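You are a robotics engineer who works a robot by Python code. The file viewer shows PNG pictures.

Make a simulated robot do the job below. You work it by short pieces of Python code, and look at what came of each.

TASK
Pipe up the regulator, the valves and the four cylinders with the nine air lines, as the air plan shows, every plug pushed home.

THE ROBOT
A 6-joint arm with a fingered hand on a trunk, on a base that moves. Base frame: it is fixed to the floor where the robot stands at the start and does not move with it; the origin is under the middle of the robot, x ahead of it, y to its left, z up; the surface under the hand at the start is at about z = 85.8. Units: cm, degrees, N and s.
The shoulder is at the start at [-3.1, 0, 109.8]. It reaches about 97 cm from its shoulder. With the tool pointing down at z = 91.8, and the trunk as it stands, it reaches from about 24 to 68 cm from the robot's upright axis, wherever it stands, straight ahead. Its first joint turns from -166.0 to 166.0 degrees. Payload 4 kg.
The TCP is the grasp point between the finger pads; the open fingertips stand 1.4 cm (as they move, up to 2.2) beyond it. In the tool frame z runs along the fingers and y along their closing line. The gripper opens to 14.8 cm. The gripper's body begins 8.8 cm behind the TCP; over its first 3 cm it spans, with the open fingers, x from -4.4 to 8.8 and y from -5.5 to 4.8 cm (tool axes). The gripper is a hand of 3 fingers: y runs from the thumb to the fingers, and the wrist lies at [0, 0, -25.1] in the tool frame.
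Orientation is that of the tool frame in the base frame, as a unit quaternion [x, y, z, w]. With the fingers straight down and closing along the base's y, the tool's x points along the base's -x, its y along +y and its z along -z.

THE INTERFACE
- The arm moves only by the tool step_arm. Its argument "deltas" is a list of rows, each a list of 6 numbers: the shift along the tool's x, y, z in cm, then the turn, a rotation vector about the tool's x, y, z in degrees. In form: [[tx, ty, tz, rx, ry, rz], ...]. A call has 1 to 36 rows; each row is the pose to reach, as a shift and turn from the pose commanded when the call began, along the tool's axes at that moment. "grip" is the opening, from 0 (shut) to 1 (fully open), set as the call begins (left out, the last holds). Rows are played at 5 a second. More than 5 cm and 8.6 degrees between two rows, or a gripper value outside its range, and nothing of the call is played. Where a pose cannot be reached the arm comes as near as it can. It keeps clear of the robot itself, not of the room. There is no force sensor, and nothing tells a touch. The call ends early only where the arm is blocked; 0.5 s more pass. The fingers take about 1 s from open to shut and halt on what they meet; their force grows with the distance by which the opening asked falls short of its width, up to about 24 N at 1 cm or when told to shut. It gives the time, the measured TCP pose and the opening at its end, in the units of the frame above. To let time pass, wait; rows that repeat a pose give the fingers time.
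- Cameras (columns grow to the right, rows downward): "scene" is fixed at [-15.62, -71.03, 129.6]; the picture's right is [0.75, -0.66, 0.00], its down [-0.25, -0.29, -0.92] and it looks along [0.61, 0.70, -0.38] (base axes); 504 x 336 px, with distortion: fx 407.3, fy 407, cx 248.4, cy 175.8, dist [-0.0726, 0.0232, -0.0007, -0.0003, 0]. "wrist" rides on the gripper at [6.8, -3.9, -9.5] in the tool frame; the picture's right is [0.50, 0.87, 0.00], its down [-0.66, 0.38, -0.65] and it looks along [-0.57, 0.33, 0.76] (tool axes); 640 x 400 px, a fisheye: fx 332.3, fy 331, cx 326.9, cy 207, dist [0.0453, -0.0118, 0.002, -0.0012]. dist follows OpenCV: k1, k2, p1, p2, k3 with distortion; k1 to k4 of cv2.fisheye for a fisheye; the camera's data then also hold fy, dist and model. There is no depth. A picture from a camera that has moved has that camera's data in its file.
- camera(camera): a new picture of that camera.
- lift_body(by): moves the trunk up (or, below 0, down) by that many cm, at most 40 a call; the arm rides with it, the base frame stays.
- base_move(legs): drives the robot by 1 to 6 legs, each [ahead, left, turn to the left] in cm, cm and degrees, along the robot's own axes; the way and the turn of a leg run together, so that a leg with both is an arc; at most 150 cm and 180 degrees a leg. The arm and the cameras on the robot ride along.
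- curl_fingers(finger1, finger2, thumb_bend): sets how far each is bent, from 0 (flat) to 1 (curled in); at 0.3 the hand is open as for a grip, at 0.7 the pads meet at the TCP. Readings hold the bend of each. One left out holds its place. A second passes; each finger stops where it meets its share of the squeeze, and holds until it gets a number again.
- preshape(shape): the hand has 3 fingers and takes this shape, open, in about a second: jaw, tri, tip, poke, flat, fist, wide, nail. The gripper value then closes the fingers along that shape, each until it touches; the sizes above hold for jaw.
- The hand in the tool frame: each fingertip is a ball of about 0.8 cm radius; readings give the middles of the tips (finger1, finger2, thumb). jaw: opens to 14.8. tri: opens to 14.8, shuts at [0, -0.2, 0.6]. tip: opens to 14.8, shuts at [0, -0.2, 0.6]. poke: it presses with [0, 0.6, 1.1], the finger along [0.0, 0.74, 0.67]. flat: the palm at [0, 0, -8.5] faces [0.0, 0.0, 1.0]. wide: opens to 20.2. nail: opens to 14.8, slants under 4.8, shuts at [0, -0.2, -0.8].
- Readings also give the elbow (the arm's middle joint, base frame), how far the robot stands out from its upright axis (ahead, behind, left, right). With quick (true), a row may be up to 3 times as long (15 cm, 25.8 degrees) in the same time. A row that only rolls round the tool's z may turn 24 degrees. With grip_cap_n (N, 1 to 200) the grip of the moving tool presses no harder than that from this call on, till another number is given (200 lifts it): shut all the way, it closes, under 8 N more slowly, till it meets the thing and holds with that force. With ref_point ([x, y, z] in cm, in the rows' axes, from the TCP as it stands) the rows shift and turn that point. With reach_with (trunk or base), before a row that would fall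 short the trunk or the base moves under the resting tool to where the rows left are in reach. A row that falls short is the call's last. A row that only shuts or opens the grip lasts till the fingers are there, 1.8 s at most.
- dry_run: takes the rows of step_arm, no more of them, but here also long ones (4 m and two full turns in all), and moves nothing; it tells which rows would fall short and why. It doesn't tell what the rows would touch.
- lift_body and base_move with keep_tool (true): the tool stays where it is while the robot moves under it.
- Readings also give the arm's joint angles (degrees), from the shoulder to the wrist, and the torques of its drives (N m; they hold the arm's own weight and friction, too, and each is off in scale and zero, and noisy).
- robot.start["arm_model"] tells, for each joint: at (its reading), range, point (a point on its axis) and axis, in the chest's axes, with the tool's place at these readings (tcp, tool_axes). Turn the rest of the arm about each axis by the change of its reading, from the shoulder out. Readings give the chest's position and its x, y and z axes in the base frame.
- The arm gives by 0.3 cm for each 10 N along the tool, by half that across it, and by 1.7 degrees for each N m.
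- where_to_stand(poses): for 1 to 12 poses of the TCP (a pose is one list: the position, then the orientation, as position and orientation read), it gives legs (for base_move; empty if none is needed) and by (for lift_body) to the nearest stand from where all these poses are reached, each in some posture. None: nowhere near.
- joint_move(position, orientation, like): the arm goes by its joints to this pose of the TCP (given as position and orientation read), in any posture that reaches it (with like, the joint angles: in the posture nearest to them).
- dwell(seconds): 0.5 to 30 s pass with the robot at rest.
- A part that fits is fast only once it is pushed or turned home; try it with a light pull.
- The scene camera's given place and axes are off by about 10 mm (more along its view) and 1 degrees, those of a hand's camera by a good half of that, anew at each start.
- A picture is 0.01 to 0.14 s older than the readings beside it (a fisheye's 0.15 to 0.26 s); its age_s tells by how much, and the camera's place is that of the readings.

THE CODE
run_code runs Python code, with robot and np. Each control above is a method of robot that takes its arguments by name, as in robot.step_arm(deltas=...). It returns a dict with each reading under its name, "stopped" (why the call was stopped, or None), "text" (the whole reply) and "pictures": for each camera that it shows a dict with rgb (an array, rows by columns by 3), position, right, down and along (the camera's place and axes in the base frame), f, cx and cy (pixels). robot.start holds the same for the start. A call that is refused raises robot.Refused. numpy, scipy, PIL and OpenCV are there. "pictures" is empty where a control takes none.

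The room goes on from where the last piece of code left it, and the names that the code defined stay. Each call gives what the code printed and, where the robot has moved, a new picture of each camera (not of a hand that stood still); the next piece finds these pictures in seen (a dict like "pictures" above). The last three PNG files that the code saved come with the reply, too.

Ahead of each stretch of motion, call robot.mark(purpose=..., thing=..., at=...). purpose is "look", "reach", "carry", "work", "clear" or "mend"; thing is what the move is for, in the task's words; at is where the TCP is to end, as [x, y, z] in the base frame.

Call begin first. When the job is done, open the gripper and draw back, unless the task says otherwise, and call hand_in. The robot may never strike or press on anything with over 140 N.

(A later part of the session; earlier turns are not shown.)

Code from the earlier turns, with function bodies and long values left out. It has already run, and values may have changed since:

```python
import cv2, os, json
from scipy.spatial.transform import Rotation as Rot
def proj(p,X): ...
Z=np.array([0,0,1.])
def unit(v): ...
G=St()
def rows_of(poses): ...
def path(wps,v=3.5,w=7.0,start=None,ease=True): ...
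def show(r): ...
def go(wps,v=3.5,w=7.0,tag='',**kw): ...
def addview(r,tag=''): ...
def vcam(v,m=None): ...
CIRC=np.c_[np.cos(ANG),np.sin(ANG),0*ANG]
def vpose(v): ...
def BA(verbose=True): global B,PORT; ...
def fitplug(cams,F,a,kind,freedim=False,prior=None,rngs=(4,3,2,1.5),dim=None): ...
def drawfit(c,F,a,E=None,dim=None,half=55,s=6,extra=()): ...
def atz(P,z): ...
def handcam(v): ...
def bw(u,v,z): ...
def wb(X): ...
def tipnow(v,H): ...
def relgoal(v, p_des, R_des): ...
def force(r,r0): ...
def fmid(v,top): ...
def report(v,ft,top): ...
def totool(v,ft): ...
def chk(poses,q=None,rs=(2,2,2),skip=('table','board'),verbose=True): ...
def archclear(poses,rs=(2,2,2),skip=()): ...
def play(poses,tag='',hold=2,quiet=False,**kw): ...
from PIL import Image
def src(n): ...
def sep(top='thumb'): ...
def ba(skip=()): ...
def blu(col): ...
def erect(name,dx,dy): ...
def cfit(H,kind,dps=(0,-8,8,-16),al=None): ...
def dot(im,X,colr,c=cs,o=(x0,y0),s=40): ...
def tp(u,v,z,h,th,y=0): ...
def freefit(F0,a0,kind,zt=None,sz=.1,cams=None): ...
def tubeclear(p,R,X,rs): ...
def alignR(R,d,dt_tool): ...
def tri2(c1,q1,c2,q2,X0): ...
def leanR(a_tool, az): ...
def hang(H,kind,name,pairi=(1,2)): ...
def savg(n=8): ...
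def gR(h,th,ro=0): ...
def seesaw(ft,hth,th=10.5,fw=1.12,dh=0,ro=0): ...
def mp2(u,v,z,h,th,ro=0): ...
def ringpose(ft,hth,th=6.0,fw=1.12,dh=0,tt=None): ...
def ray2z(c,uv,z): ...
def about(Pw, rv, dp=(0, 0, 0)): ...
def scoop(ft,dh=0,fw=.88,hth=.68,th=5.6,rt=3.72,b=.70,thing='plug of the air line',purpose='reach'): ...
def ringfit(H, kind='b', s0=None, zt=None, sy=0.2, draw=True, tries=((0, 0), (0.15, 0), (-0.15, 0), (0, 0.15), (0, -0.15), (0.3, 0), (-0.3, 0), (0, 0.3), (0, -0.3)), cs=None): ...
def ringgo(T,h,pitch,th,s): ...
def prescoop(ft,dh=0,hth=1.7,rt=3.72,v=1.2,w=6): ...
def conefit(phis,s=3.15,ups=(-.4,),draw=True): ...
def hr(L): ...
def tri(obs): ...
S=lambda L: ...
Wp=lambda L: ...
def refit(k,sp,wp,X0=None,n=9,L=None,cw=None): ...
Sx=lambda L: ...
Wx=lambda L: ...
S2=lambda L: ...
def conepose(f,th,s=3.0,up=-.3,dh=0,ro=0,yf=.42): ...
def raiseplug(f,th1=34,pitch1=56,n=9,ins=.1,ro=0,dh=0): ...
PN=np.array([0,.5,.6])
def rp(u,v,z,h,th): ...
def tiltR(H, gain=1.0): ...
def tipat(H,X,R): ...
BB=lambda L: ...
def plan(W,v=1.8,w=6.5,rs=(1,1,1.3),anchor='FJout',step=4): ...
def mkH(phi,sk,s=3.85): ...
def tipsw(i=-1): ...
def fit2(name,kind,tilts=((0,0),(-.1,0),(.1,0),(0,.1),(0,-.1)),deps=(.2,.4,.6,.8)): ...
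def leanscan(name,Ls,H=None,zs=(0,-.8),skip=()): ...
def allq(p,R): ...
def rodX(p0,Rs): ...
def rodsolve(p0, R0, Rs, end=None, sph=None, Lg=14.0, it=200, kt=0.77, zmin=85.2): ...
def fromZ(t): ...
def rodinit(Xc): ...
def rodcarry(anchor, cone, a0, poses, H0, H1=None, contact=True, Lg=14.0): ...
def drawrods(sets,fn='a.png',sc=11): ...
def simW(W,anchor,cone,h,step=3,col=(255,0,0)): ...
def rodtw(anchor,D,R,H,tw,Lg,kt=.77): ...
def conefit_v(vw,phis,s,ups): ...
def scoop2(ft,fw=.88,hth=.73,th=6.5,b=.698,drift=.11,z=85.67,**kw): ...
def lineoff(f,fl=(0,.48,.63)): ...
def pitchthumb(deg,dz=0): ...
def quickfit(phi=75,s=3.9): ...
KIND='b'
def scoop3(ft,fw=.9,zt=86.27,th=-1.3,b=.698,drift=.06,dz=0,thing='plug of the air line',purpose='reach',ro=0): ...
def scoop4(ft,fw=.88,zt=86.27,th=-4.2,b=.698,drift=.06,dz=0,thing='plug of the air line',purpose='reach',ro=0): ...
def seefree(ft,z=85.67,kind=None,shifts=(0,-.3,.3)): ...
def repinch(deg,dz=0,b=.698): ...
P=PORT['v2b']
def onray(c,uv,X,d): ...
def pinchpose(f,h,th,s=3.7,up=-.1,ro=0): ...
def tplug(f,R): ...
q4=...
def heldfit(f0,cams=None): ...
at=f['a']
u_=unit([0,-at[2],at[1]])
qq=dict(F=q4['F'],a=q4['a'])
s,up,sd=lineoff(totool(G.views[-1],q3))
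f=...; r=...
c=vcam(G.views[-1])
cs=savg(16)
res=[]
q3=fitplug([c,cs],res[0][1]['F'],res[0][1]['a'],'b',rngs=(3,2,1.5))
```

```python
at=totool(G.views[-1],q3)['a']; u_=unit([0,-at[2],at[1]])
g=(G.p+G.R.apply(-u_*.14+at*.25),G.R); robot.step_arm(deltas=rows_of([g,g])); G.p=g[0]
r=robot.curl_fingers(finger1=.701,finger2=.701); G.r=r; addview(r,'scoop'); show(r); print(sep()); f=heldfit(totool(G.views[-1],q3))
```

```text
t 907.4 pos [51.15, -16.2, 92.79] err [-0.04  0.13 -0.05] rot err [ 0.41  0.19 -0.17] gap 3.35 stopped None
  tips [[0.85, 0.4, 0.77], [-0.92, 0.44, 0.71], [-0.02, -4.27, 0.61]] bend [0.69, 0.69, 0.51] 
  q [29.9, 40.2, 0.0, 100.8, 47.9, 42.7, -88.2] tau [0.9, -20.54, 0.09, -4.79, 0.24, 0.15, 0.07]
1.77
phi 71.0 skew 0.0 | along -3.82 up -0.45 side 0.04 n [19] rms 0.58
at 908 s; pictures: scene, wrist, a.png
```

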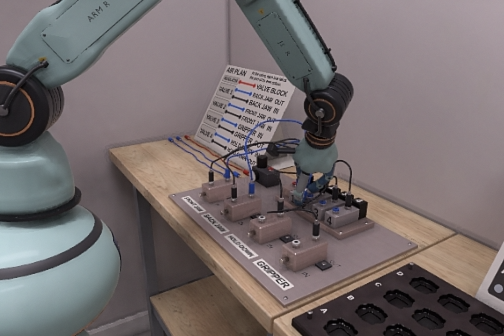

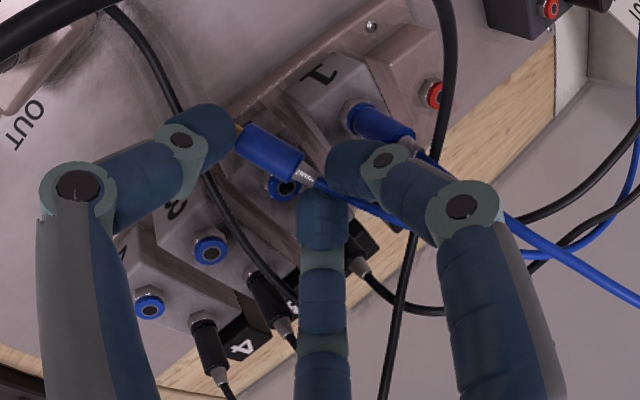

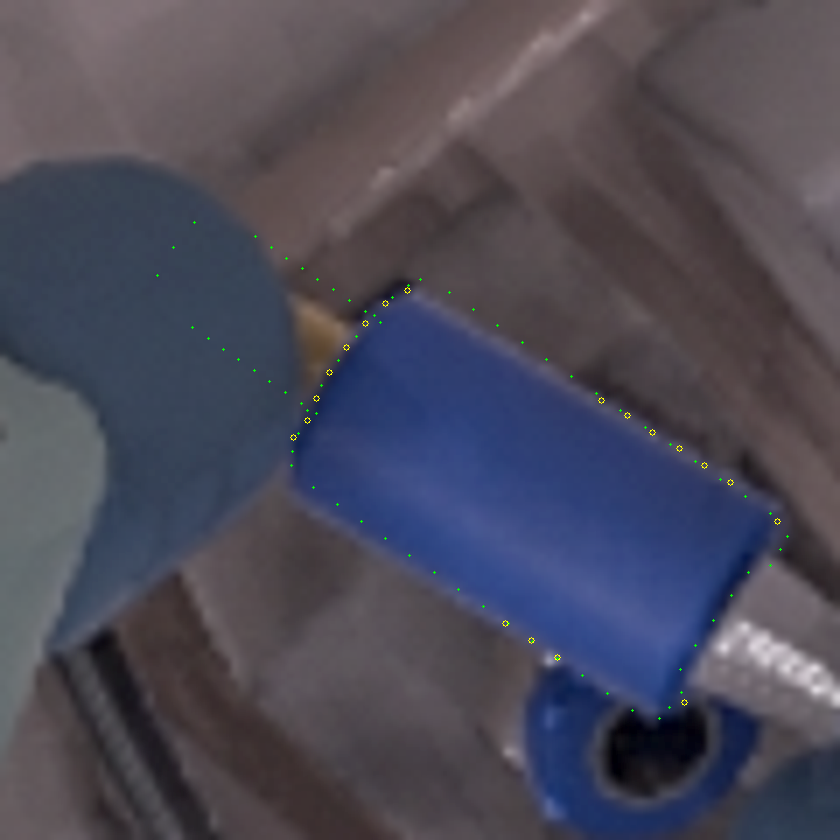

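```python
def heldfit2(phis,s=3.75,ups=(-.15,),sks=(-10,0,10),top=2):
    vw=G.views[-1]; ch=handcam(vw); mid=fmid(vw,'thumb'); res=[]
    for phi in phis:
      for sk in sks:
        for up in ups:
          for ds in (-.15,.15):
            a=mkH(phi,sk)['a']; u_=unit([0,-a[2],a[1]])
            f=fitplug([ch],mid+a*(s+ds)-u_*up,a,KIND,prior=lambda F,a:np.repeat(((F-a*((F-mid)@a))[0]-mid[0]-.02)/.06,4),rngs=(4,3,2,1.5)); res.append((f['n'][0]**1.3/(.5+f['rms']),f))
    res.sort(key=lambda x:-x[0])
    for sc,f in res[:top]: print(report(vw,f,'thumb'))
    f=res[0][1]; Image.fromarray(drawfit(ch,f['F'],f['a'],f['E'][0],None,60,7)).save('a.png'); return f
f=heldfit2((72,80),3.85,sks=(-6,0))
```

```text
phi 74.7 skew -2.1 | along -3.86 up -0.20 side 0.06 n [40] rms 0.48
phi 74.8 skew -2.0 | along -3.86 up -0.20 side 0.05 n [39] rms 0.45
at 908 s; pictures: a.png
```

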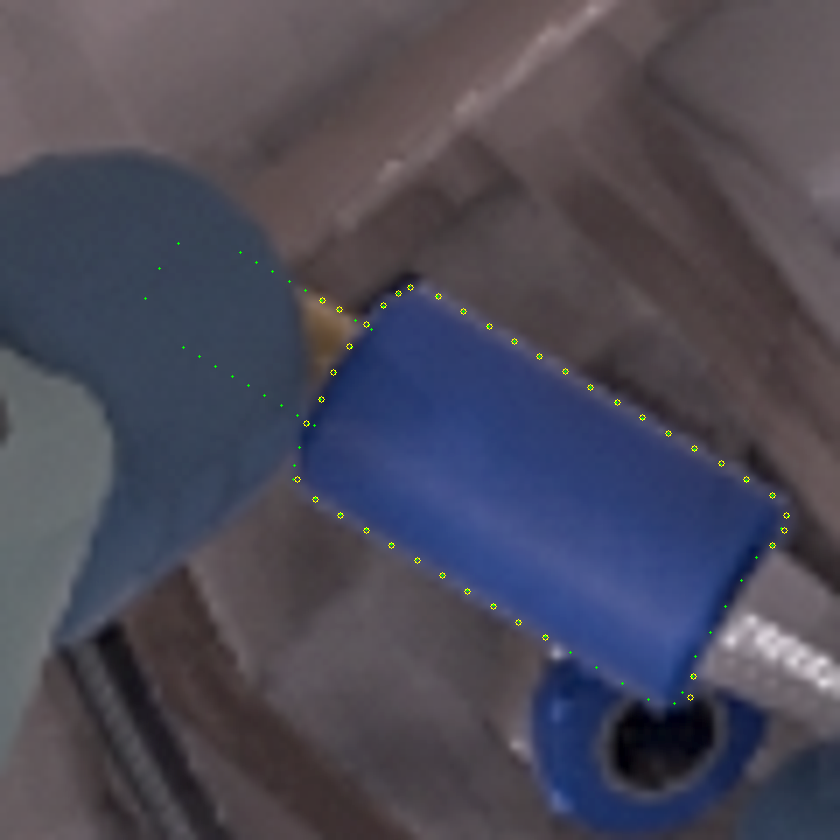

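```python
robot.mark(purpose='carry',thing='blue air line to valve 2',at=(PORT['v2b']+Z*5.5).tolist())
R1=gR(220,-35,-4); p1=bw(52.9,-8.3,97.6)-R1.apply(PN); g=relgoal(G.views[-1],p1,R1)
ps=path([(G.p+Z*1.5+bw(-.2,-.1,0),G.R),g],v=1.0,w=4); chk(ps,rs=(1,1,4.3)); print(archclear(ps,(1,1,4.3),skip=('B2',))[:3])
play(ps,tag='lift',hold=0,quiet=True); print(sep()); 
r=robot.curl_fingers(thumb_bend=.635); G.r=r; addview(r,'rest'); f=heldfit2((58,),3.85,sks=(-6,4),top=1)
```

```text
rows 7 end q [  34.   32.    0.  111.   64.   39. -116.] min margin [130.  78.  99.  36. 100.  71.  56.] min q6 39 max step 7 err 0.02 clear ((0.17, 'f2.1', 'P_v2k'), 0)
[(-0.5, 'f2.0', 'K3', 0), (0.0, 'f1.1', 'B1', 0), (0.4, 'f2.1', 'K2', 0)]
1.82
phi 54.8 skew -1.7 | along -3.84 up -0.23 side 0.15 n [36] rms 0.93
at 911 s; pictures: scene, wrist, a.png
```

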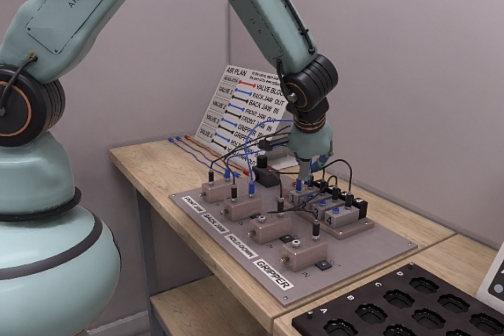

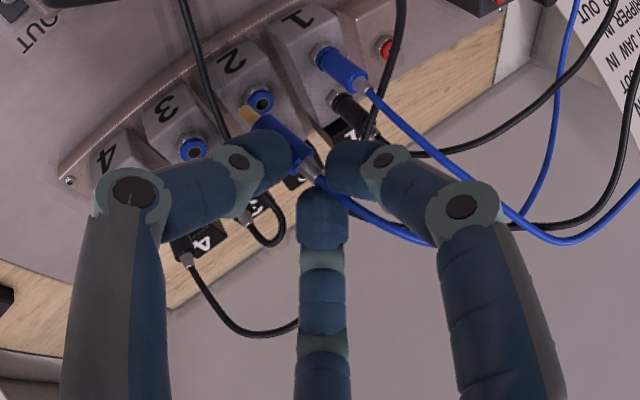

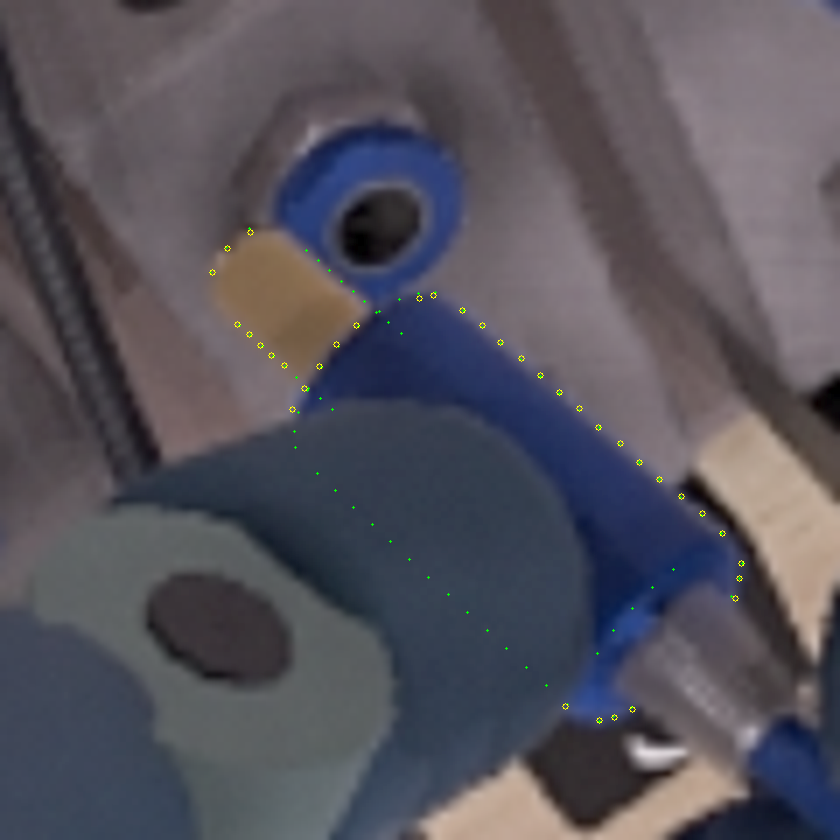

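```python
r=robot.curl_fingers(thumb_bend=.667); G.r=r; addview(r,'rest'); show(r); print(sep()); f=heldfit2((42,50),3.85,sks=(-6,2),top=2); ba()
H=hang(dict(F=f['F'],a=f['a']),'b','v2b',pairi=(0,1)); print(report(G.views[-1],dict(H,n=0,rms=0),'thumb'))
R=tiltR(H); g=tipat(H,P+Z*.5,R); ps=path([g],v=1.0,w=3); chk(ps,rs=(1,1,1.5)); print(archclear(ps,rs=(1,1,1.5),skip=('B2',))[:3], np.degrees((R*vpose(G.views[-1])[1].inv()).magnitude()))
```

```text
t 912.0 pos [50.0, -17.31, 97.9] err [-0.17  0.13  0.02] rot err [-0.08  0.18  0.05] gap 1.1 stopped None
  tips [[0.85, 0.4, 0.77], [-0.95, 0.42, 0.72], [-0.04, -1.96, 0.61]] bend [0.69, 0.69, 0.64] 
  q [33.5, 31.4, 0.0, 111.4, 64.4, 39.2, -116.4] tau [0.86, -18.59, -0.14, -4.91, 0.28, 0.29, 0.05]
1.8
phi 48.9 skew -4.3 | along -4.02 up 0.11 side 0.04 n [35] rms 0.45
phi 52.0 skew -1.9 | along -3.86 up 0.06 side 0.03 n [36] rms 0.52
tip-port [-1.53 -0.73  1.78] axis [-0.16 -0.16 -0.97] [35, 22] 0.48 along 3.76 tool [-0.08 -0.74  0.67]
phi 47.7 skew -4.5 | along -3.76 up -0.27 side 0.23 n 0 rms 0.00
rows 6 end q [  38.   37.    0.  112.   83.   49. -138.] min margin [126.  81.  99.  35.  81.  66.  34.] min q6 40 max step 5 err 0.02 clear ((2.53, 'f2.2', 'P_v2k'), 5)
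[(0.9, 'f2.1', 'K3', 5), (2.3, 'cam', 'K4', 5), (2.3, 'f1.2', 'B1', 5)] 12.893977734182796
at 914 s; pictures: scene, wrist, a.png
```

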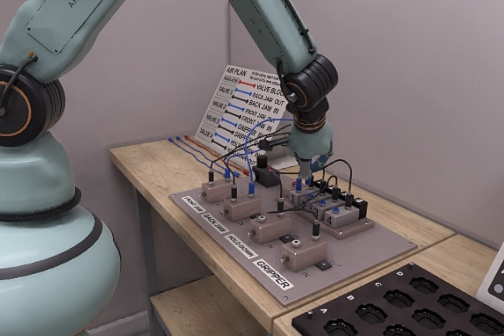

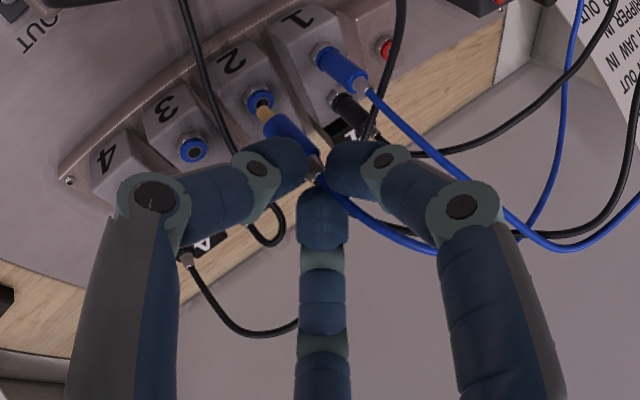

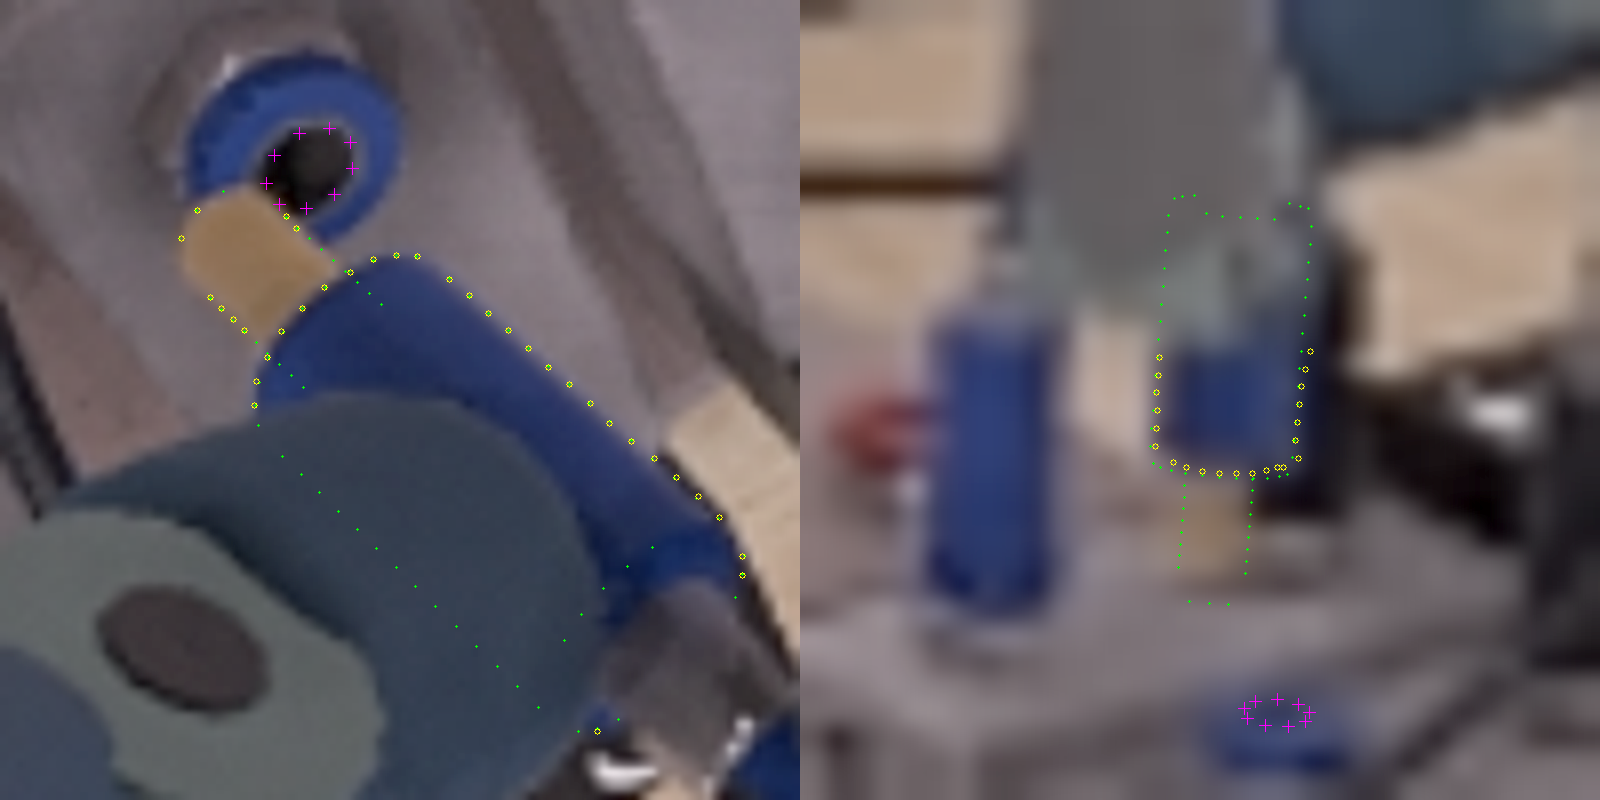

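```python
g=tipat(H,P+Z*.65,R); ps=path([g],v=.8,w=3); play(ps,tag='over',hold=3); print(sep()); ba(); H=hang(H,'b','v2b',pairi=(0,1)); print(report(G.views[-1],dict(H,n=0,rms=0),'thumb'))
```

```text
t 916.4 pos [50.73, -17.54, 96.81] err [-0.12  0.09  0.05] rot err [-0.09  0.23  0.11] gap 0.69 stopped None
  tips [[0.84, 0.45, 0.71], [-0.95, 0.42, 0.72], [-0.03, -1.53, 0.6]] bend [0.69, 0.69, 0.66] 
  q [37.9, 36.9, 0.0, 112.9, 82.6, 48.3, -137.6] tau [0.93, -19.38, -0.32, -4.45, 0.33, 0.58, 0.06]
1.79
tip-port [0.49 0.41 0.55] axis [ 0.04  0.07 -1.  ] [34, 0] 0.30 along 3.93 tool [-0.05 -0.68  0.73]
phi 42.9 skew -3.0 | along -3.93 up -0.01 side 0.06 n 0 rms 0.00
at 916 s; pictures: scene, wrist, a.png
```

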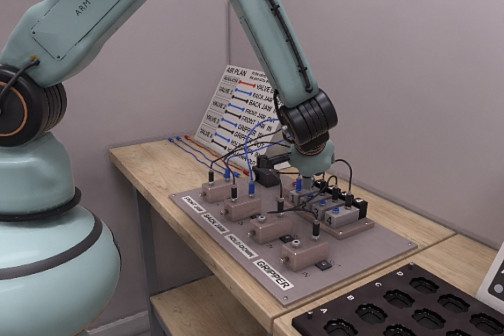

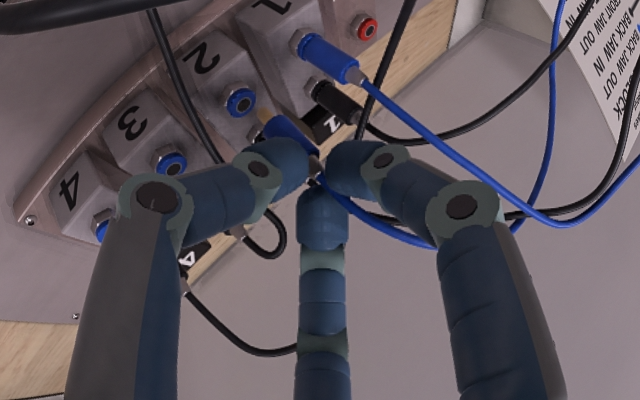

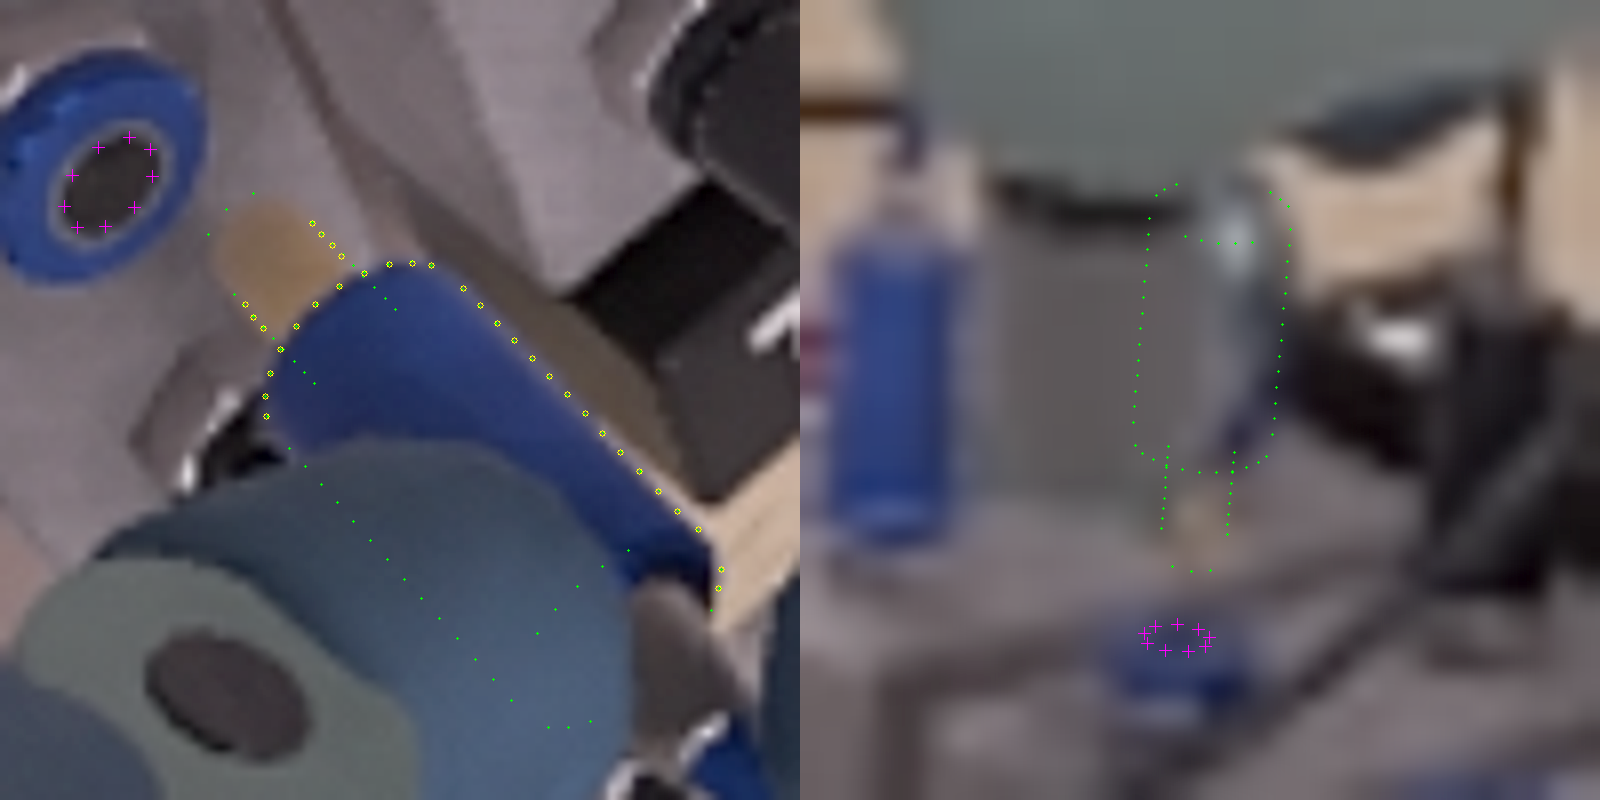

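```python
R=tiltR(H,.6); g=tipat(H,P+Z*.28,R); ps=path([g],v=.35,w=2); play(ps,tag='over',hold=3); print(sep()); ba(['v2b']); H=hang(H,'b','v2b',pairi=(0,1)); print(report(G.views[-1],dict(H,n=0,rms=0),'thumb'))
```

```text
t 917.6 pos [50.37, -17.58, 96.6] err [-0.11  0.17  0.05] rot err [-0.03  0.23  0.22] gap 0.56 stopped None
  tips [[0.84, 0.45, 0.71], [-0.95, 0.42, 0.72], [0.0, -1.38, 0.51]] bend [0.69, 0.69, 0.66] 
  q [37.1, 35.9, 0.0, 113.2, 80.5, 45.5, -135.7] tau [0.67, -18.85, -0.15, -4.07, 0.26, 0.48, 0.05]
1.79
tip-port [ 0.03 -0.02  0.3 ] axis [ 0.04  0.02 -1.  ] [40, 9] 0.34 along 3.92 tool [-0.07 -0.67  0.74]
phi 42.4 skew -4.0 | along -3.92 up -0.11 side 0.14 n 0 rms 0.00
at 918 s; pictures: scene, wrist, a.png
```

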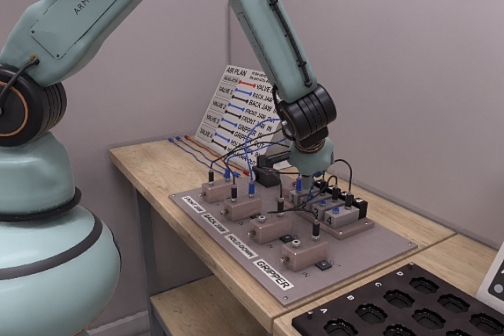

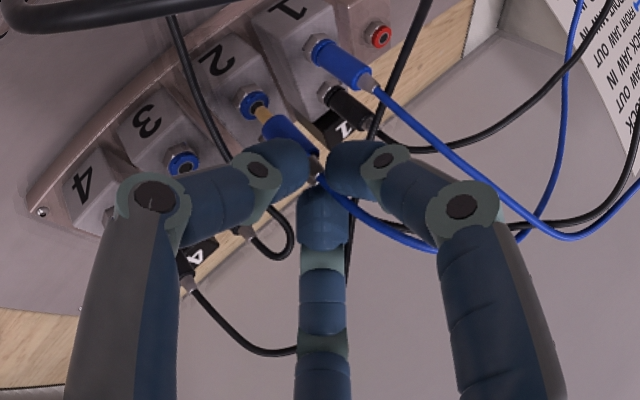

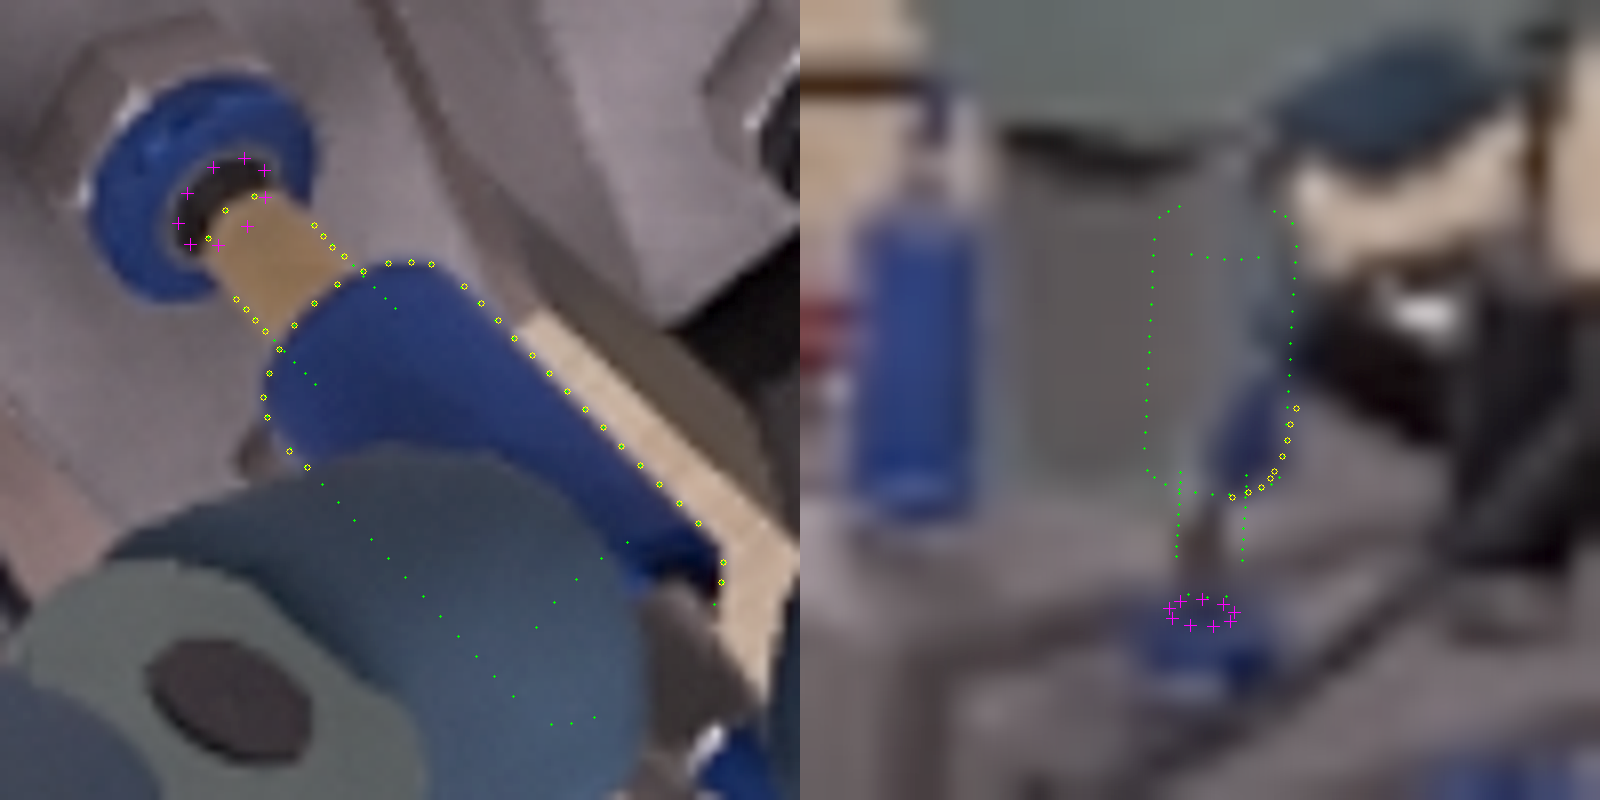

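```python
rfree=G.r; robot.mark(purpose='work',thing='enter the plug into valve 2',at=(G.p-Z*1.6).tolist())
play(path([(G.p-Z*.62,G.R)],v=.21,ease=False),tag='enter',hold=2); print(force(G.r,rfree),sep())
H2=hang(H,'b','v2b',pairi=(0,1)); print(report(G.views[-1],dict(H2,n=0,rms=0),'thumb'),[np.round(wb(t-P),2) for t in tipsw()])
```

```text
t 919.2 pos [50.44, -17.67, 96.03] err [-0.04  0.08  0.1 ] rot err [0.01 0.02 0.02] gap 0.66 stopped None
  tips [[0.9, 0.61, 0.69], [-0.88, 0.51, 0.74], [0.0, -1.38, 0.51]] bend [0.68, 0.69, 0.66] 
  q [37.1, 36.7, 0.0, 113.1, 81.3, 45.4, -136.7] tau [0.8, -17.93, 0.01, -3.54, 0.04, 0.09, 0.06]
[0.41 0.47 2.04] 1.78
tip-port [-0.11 -0.11 -0.04] axis [ 0.01  0.01 -1.  ] [31, 4] 0.39 along 3.82 tool [-0.06 -0.7   0.71]
phi 44.3 skew -3.5 | along -3.82 up -0.16 side 0.10 n 0 rms 0.00 [array([-0.52,  0.55,  5.09]), array([ 0.61, -0.82,  4.87]), array([-1.15, -1.08,  3.75])]
at 919 s; pictures: scene, wrist, a.png
```

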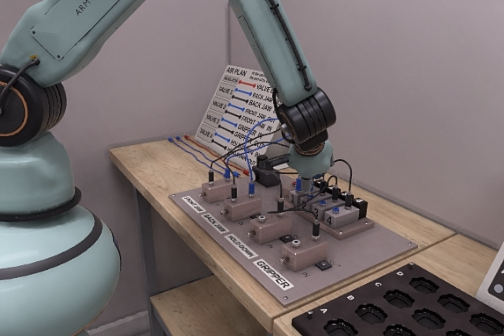

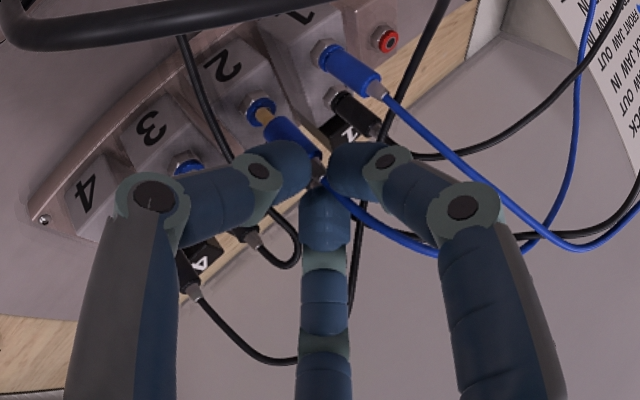

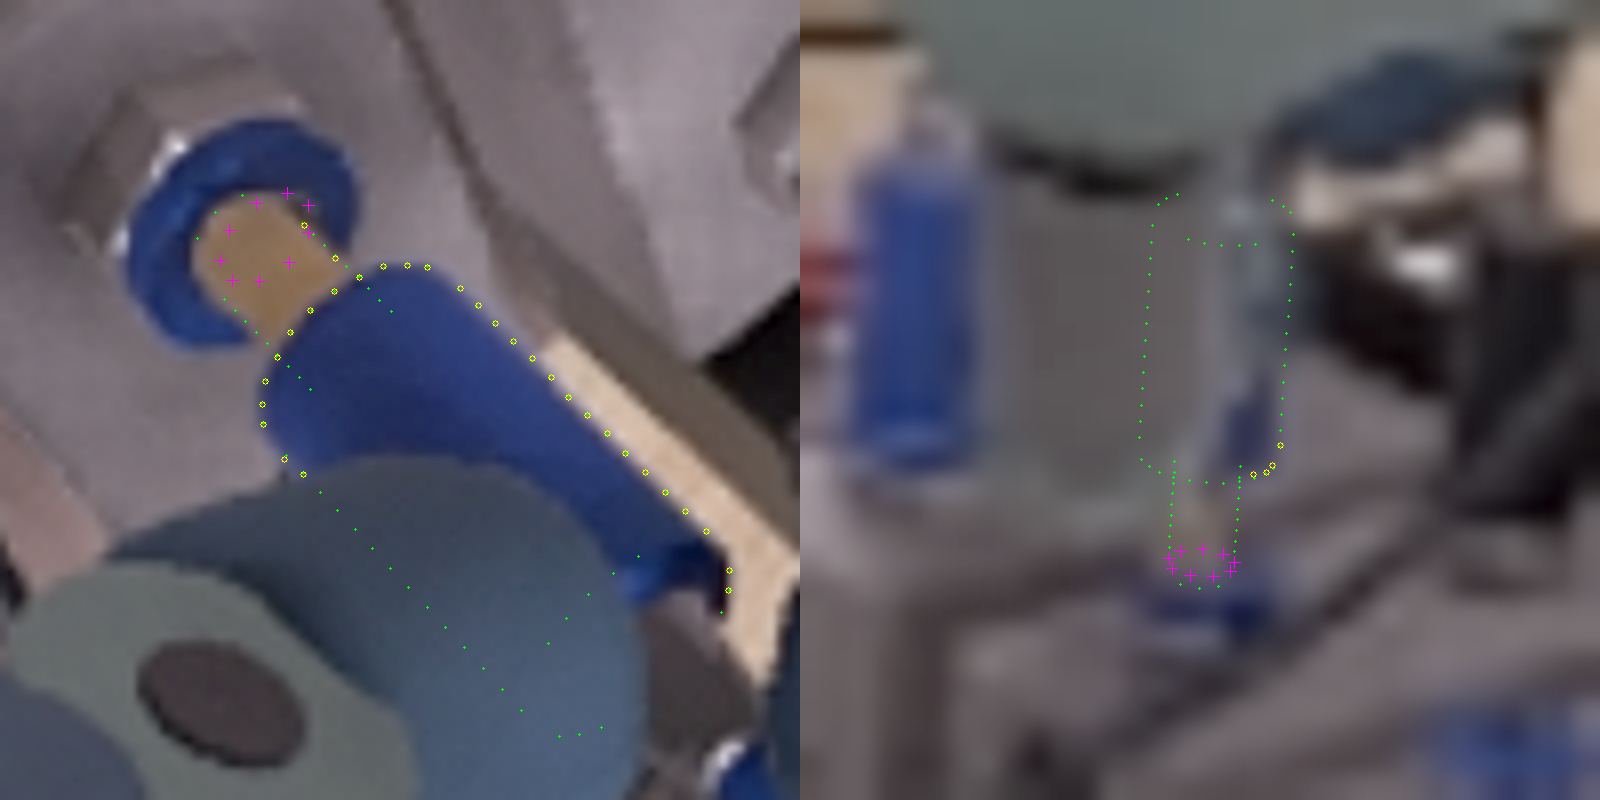

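```python
play([(G.p+Z*.2,G.R),(G.p+Z*.33+bw(.1,.1,0),G.R)],tag='over',hold=2); print(force(G.r,rfree),sep()); 
H2=hang(H2,'b','v2b',pairi=(0,1)); print(report(G.views[-1],dict(H2,n=0,rms=0),'thumb'),[np.round(wb(t-P),2) for t in tipsw()])
```

```text
t 920.3 pos [50.36, -17.45, 96.1] err [-0.23  0.21 -0.16] rot err [-0.01  0.2  -0.05] gap 0.68 stopped None
  tips [[0.83, 0.57, 0.71], [-0.88, 0.51, 0.74], [-0.02, -1.51, 0.66]] bend [0.68, 0.69, 0.66] 
  q [36.9, 36.4, 0.0, 113.2, 81.2, 45.3, -136.3] tau [0.89, -19.46, -0.02, -4.35, 0.3, 0.53, 0.01]
[ 0.33  0.46 -1.08] 1.71
tip-port [-0.04  0.09 -0.03] axis [ 0.02  0.02 -1.  ] [34, 6] 0.39 along 3.94 tool [-0.05 -0.68  0.73]
phi 43.2 skew -3.1 | along -3.94 up -0.18 side 0.11 n 0 rms 0.00 [array([-0.46,  0.65,  5.2 ]), array([ 0.63, -0.66,  5.03]), array([-1.11, -0.91,  3.72])]
at 921 s; pictures: scene, wrist, a.png
```

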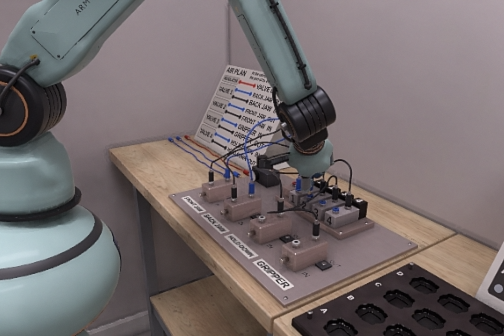

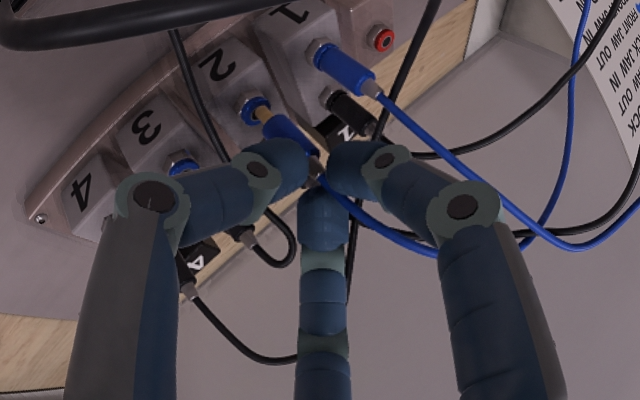

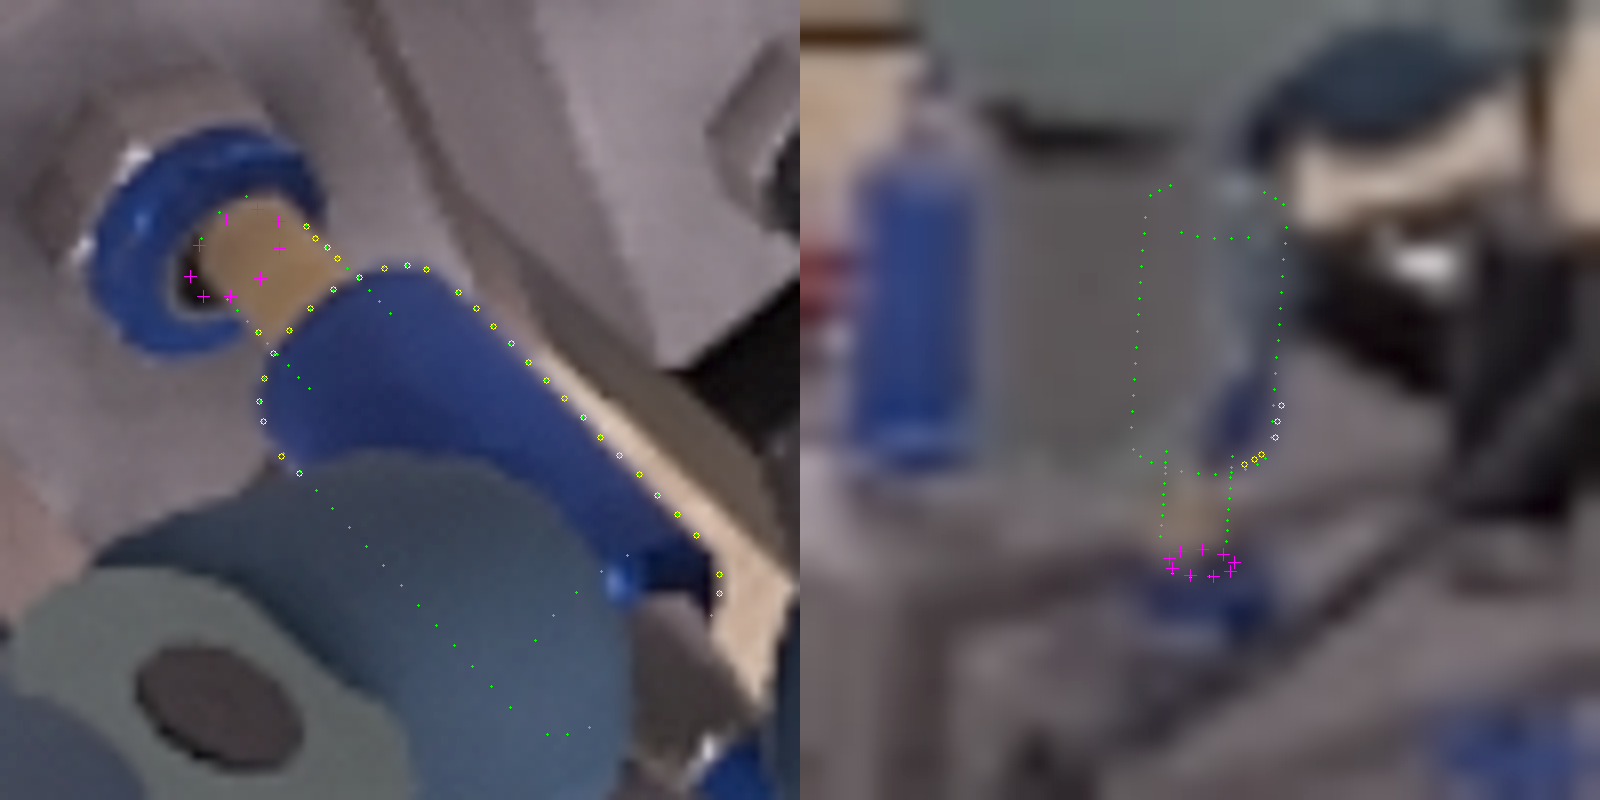

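```python
pt=np.array([50.41,-17.625,95.75]); play([(atz(pt,96.1),G.R),(atz(pt,95.92),G.R),(pt,G.R)],tag='enter',hold=2); print(force(G.r,rfree),sep()); 
H2=hang(H2,'b','v2b',pairi=(0,1)); print(report(G.views[-1],dict(H2,n=0,rms=0),'thumb'),[np.round(wb(t-P),2) for t in tipsw()])
```

```text
t 921.7 pos [50.36, -17.51, 95.84] err [-0.05  0.11  0.09] rot err [-0.08  0.07 -0.  ] gap 0.79 stopped None
  tips [[0.76, 0.58, 0.72], [-0.83, 0.65, 0.68], [0.01, -1.63, 0.48]] bend [0.68, 0.68, 0.65] 
  q [37.1, 36.7, 0.0, 113.4, 81.8, 45.4, -137.3] tau [0.98, -16.85, -0.12, -3.3, -0.1, -0.03, 0.06]
[0.64 0.37 3.23] 1.59
tip-port [ 0.    0.22 -0.19] axis [ 0.01  0.05 -1.  ] [32, 0] 0.26 along 3.87 tool [-0.03 -0.68  0.73]
phi 42.9 skew -1.7 | along -3.87 up -0.06 side 0.03 n 0 rms 0.00 [array([-0.5 ,  0.59,  4.89]), array([ 0.55, -0.6 ,  4.87]), array([-1.38, -1.04,  3.45])]
at 922 s; pictures: scene, wrist, a.png
```

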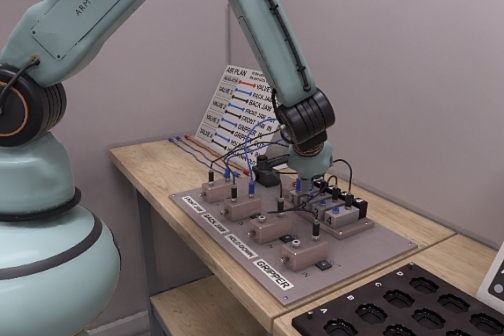

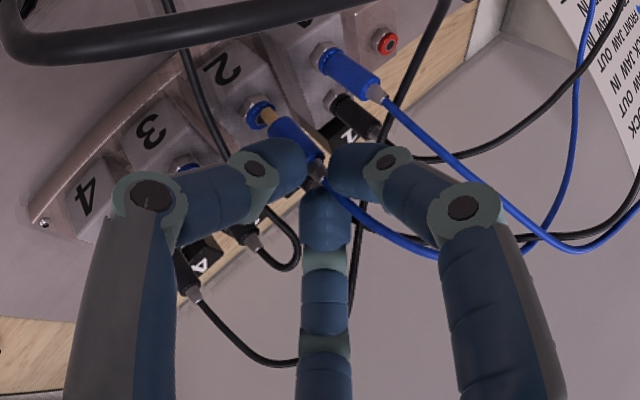

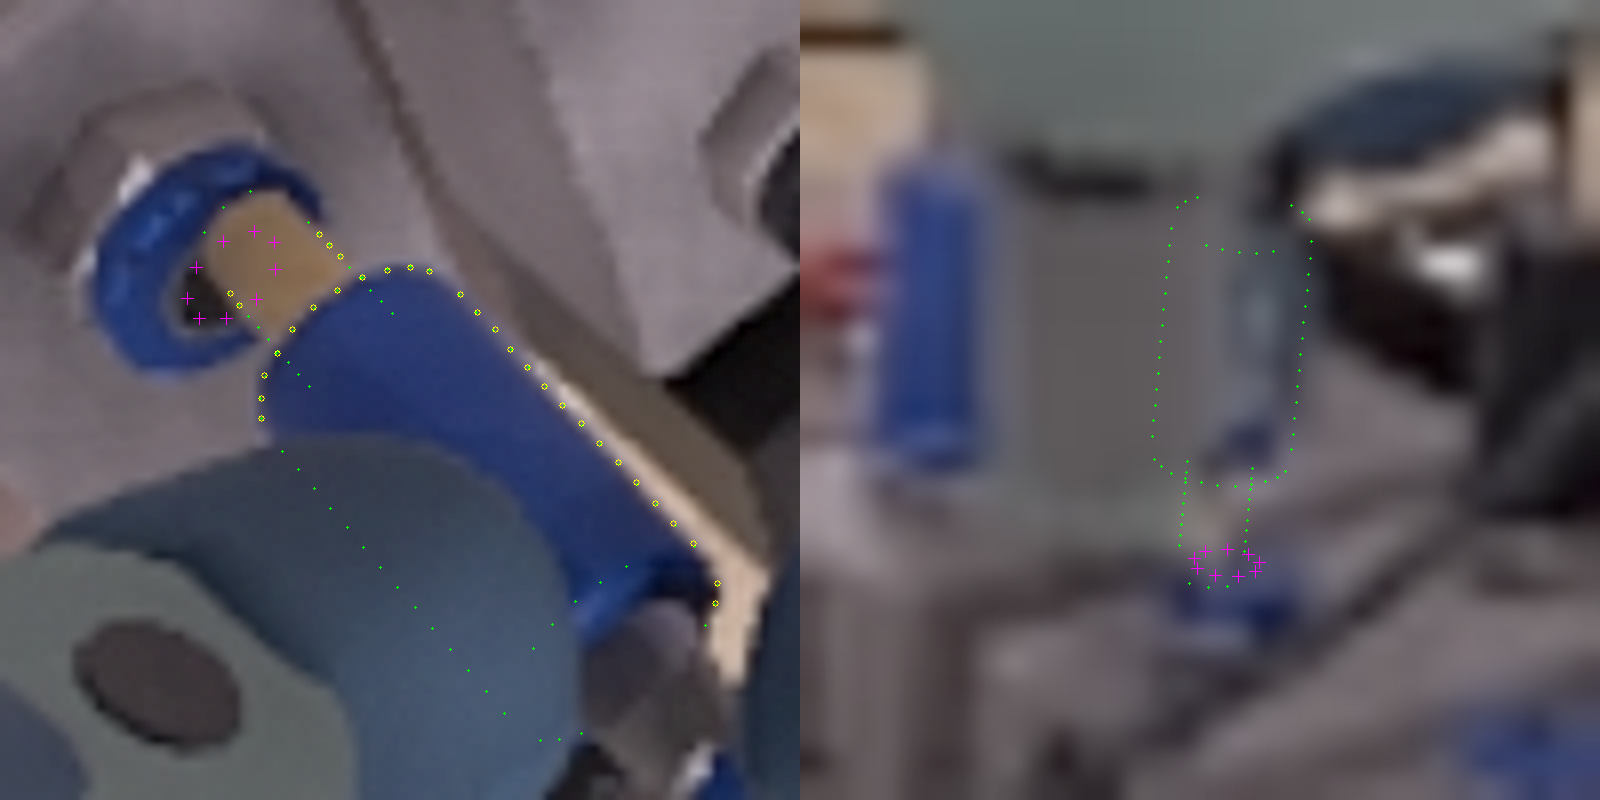

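```python
vw=G.views[-1]; c=vcam(vw); T,a=tipnow(vw,H2); o=np.array(c['position']); ray=unit(T-o); Tt=T+ray*(P[2]-T[2])/ray[2]; print('ray',wb(ray),'true tip',wb(Tt-P))
def pr(F,a): return np.repeat(((F+a*1.2)[2]-P[2]+.02)/.02,4)
q=fitplug([c],Tt-a*1.2,a,'b',prior=pr,rngs=(3,2,1.5)); print(wb(q['F']+q['a']*1.2-P),wb(q['a']),q['n'],q['rms'],report(vw,totool(vw,q),'thumb'))
Hq=totool(vw,q)
for i in range(-4,0): T,a=tipnow(G.views[i],Hq); print(i,wb(T-P))
Image.fromarray(np.hstack([drawfit(vcam(G.views[i]),*(lambda T,a:(T-a*1.2,a))(*tipnow(G.views[i],Hq)),None,None,30,8,extra=[P+CIRC[j]*.3 for j in range(0,36,4)]) for i in range(-4,0)])).save('a.png')
```

```text
ray [ 0.77  0.13 -0.62] true tip [-0.23  0.18  0.  ]
[-0.07  0.2  -0.02] [ 0.08  0.06 -0.99] [32] 0.20861372224786962 phi 39.0 skew -3.9 | along -3.68 up -0.44 side 0.25 n [32] rms 0.21
-4 [-0.01  0.12  0.66]
-3 [0.   0.06 0.13]
-2 [0.02 0.21 0.29]
-1 [-0.07  0.2  -0.02]
at 922 s; pictures: a.png
```

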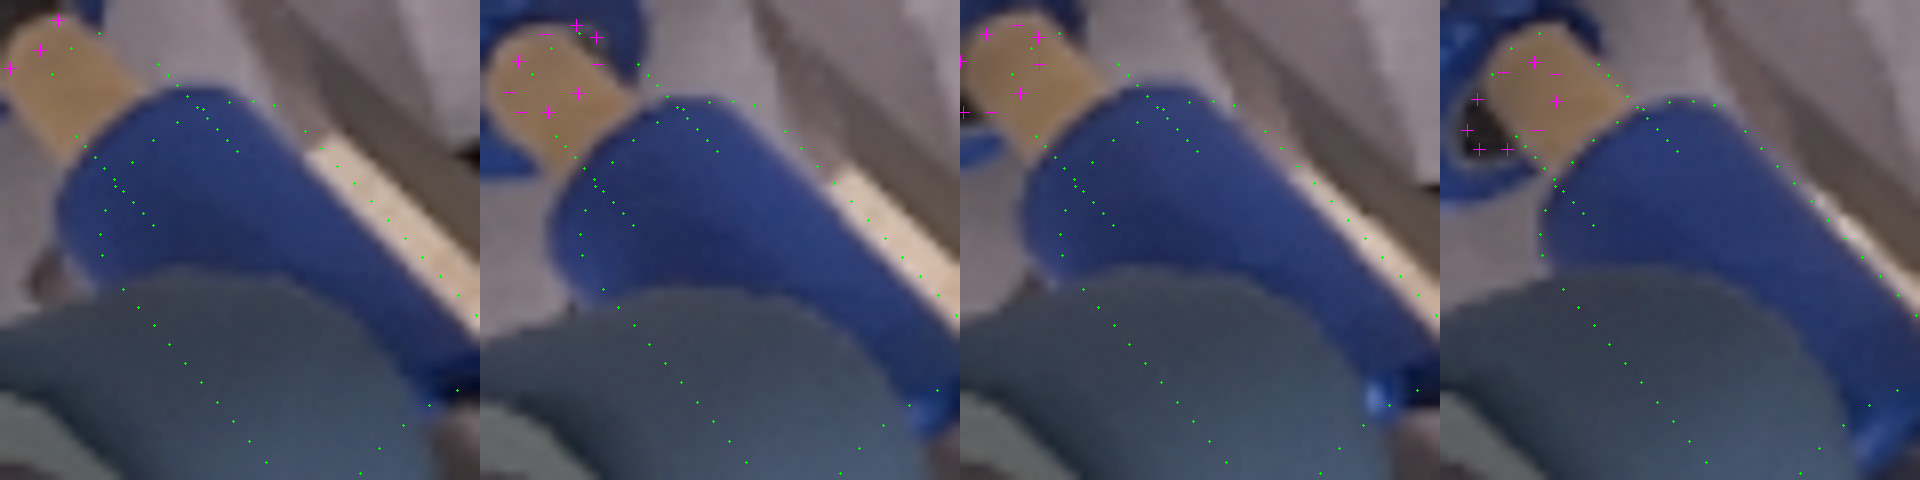

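```python
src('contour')
def brassedge(c,uv0,rad=16):
    im=c['rgb'].astype(float); s=8; x0,y0=int(uv0[0])-rad,int(uv0[1])-rad; sub=cv2.resize(im[y0:y0+2*rad,x0:x0+2*rad],None,fx=s,fy=s,interpolation=cv2.INTER_CUBIC)
    return sub,(x0,y0),s
subs=[]
for i in range(-4,0):
    ci=vcam(G.views[i]); sub,(x0,y0),s=brassedge(ci,(262,112),20); sub=cv2.resize(sub,None,fx=1.5,fy=1.5); im=np.ascontiguousarray(np.clip(255*(np.clip(sub,0,255)/255)**.7,0,255).astype(np.uint8))
    for r_ in (.3,.63):
        for j in range(0,36,2):
            u=(proj(ci,P+CIRC[j]*r_)-[x0,y0]+.5)*12; cv2.circle(im,(int(u[0]),int(u[1])),1,(255,0,255),-1)
    subs.append(im)
Image.fromarray(np.hstack(subs)).save('a.png')
```

```text
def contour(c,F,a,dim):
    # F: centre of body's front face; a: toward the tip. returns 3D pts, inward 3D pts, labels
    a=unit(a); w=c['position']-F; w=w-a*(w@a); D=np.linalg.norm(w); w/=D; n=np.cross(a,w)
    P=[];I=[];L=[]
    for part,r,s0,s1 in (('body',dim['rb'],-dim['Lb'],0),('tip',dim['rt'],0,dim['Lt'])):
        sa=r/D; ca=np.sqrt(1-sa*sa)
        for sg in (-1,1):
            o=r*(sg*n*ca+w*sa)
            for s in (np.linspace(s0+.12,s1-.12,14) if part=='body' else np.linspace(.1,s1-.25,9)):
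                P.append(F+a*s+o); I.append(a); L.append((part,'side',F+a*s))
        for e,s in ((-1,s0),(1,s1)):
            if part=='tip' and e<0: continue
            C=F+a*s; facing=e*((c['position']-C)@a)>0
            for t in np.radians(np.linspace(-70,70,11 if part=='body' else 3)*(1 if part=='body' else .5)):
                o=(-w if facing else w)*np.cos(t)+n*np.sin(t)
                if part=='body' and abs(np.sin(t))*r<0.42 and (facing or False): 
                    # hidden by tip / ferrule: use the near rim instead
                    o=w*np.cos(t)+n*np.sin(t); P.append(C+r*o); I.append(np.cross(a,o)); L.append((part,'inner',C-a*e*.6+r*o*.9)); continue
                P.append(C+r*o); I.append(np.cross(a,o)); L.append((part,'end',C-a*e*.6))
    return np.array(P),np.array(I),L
at 922 s; pictures: a.png
```

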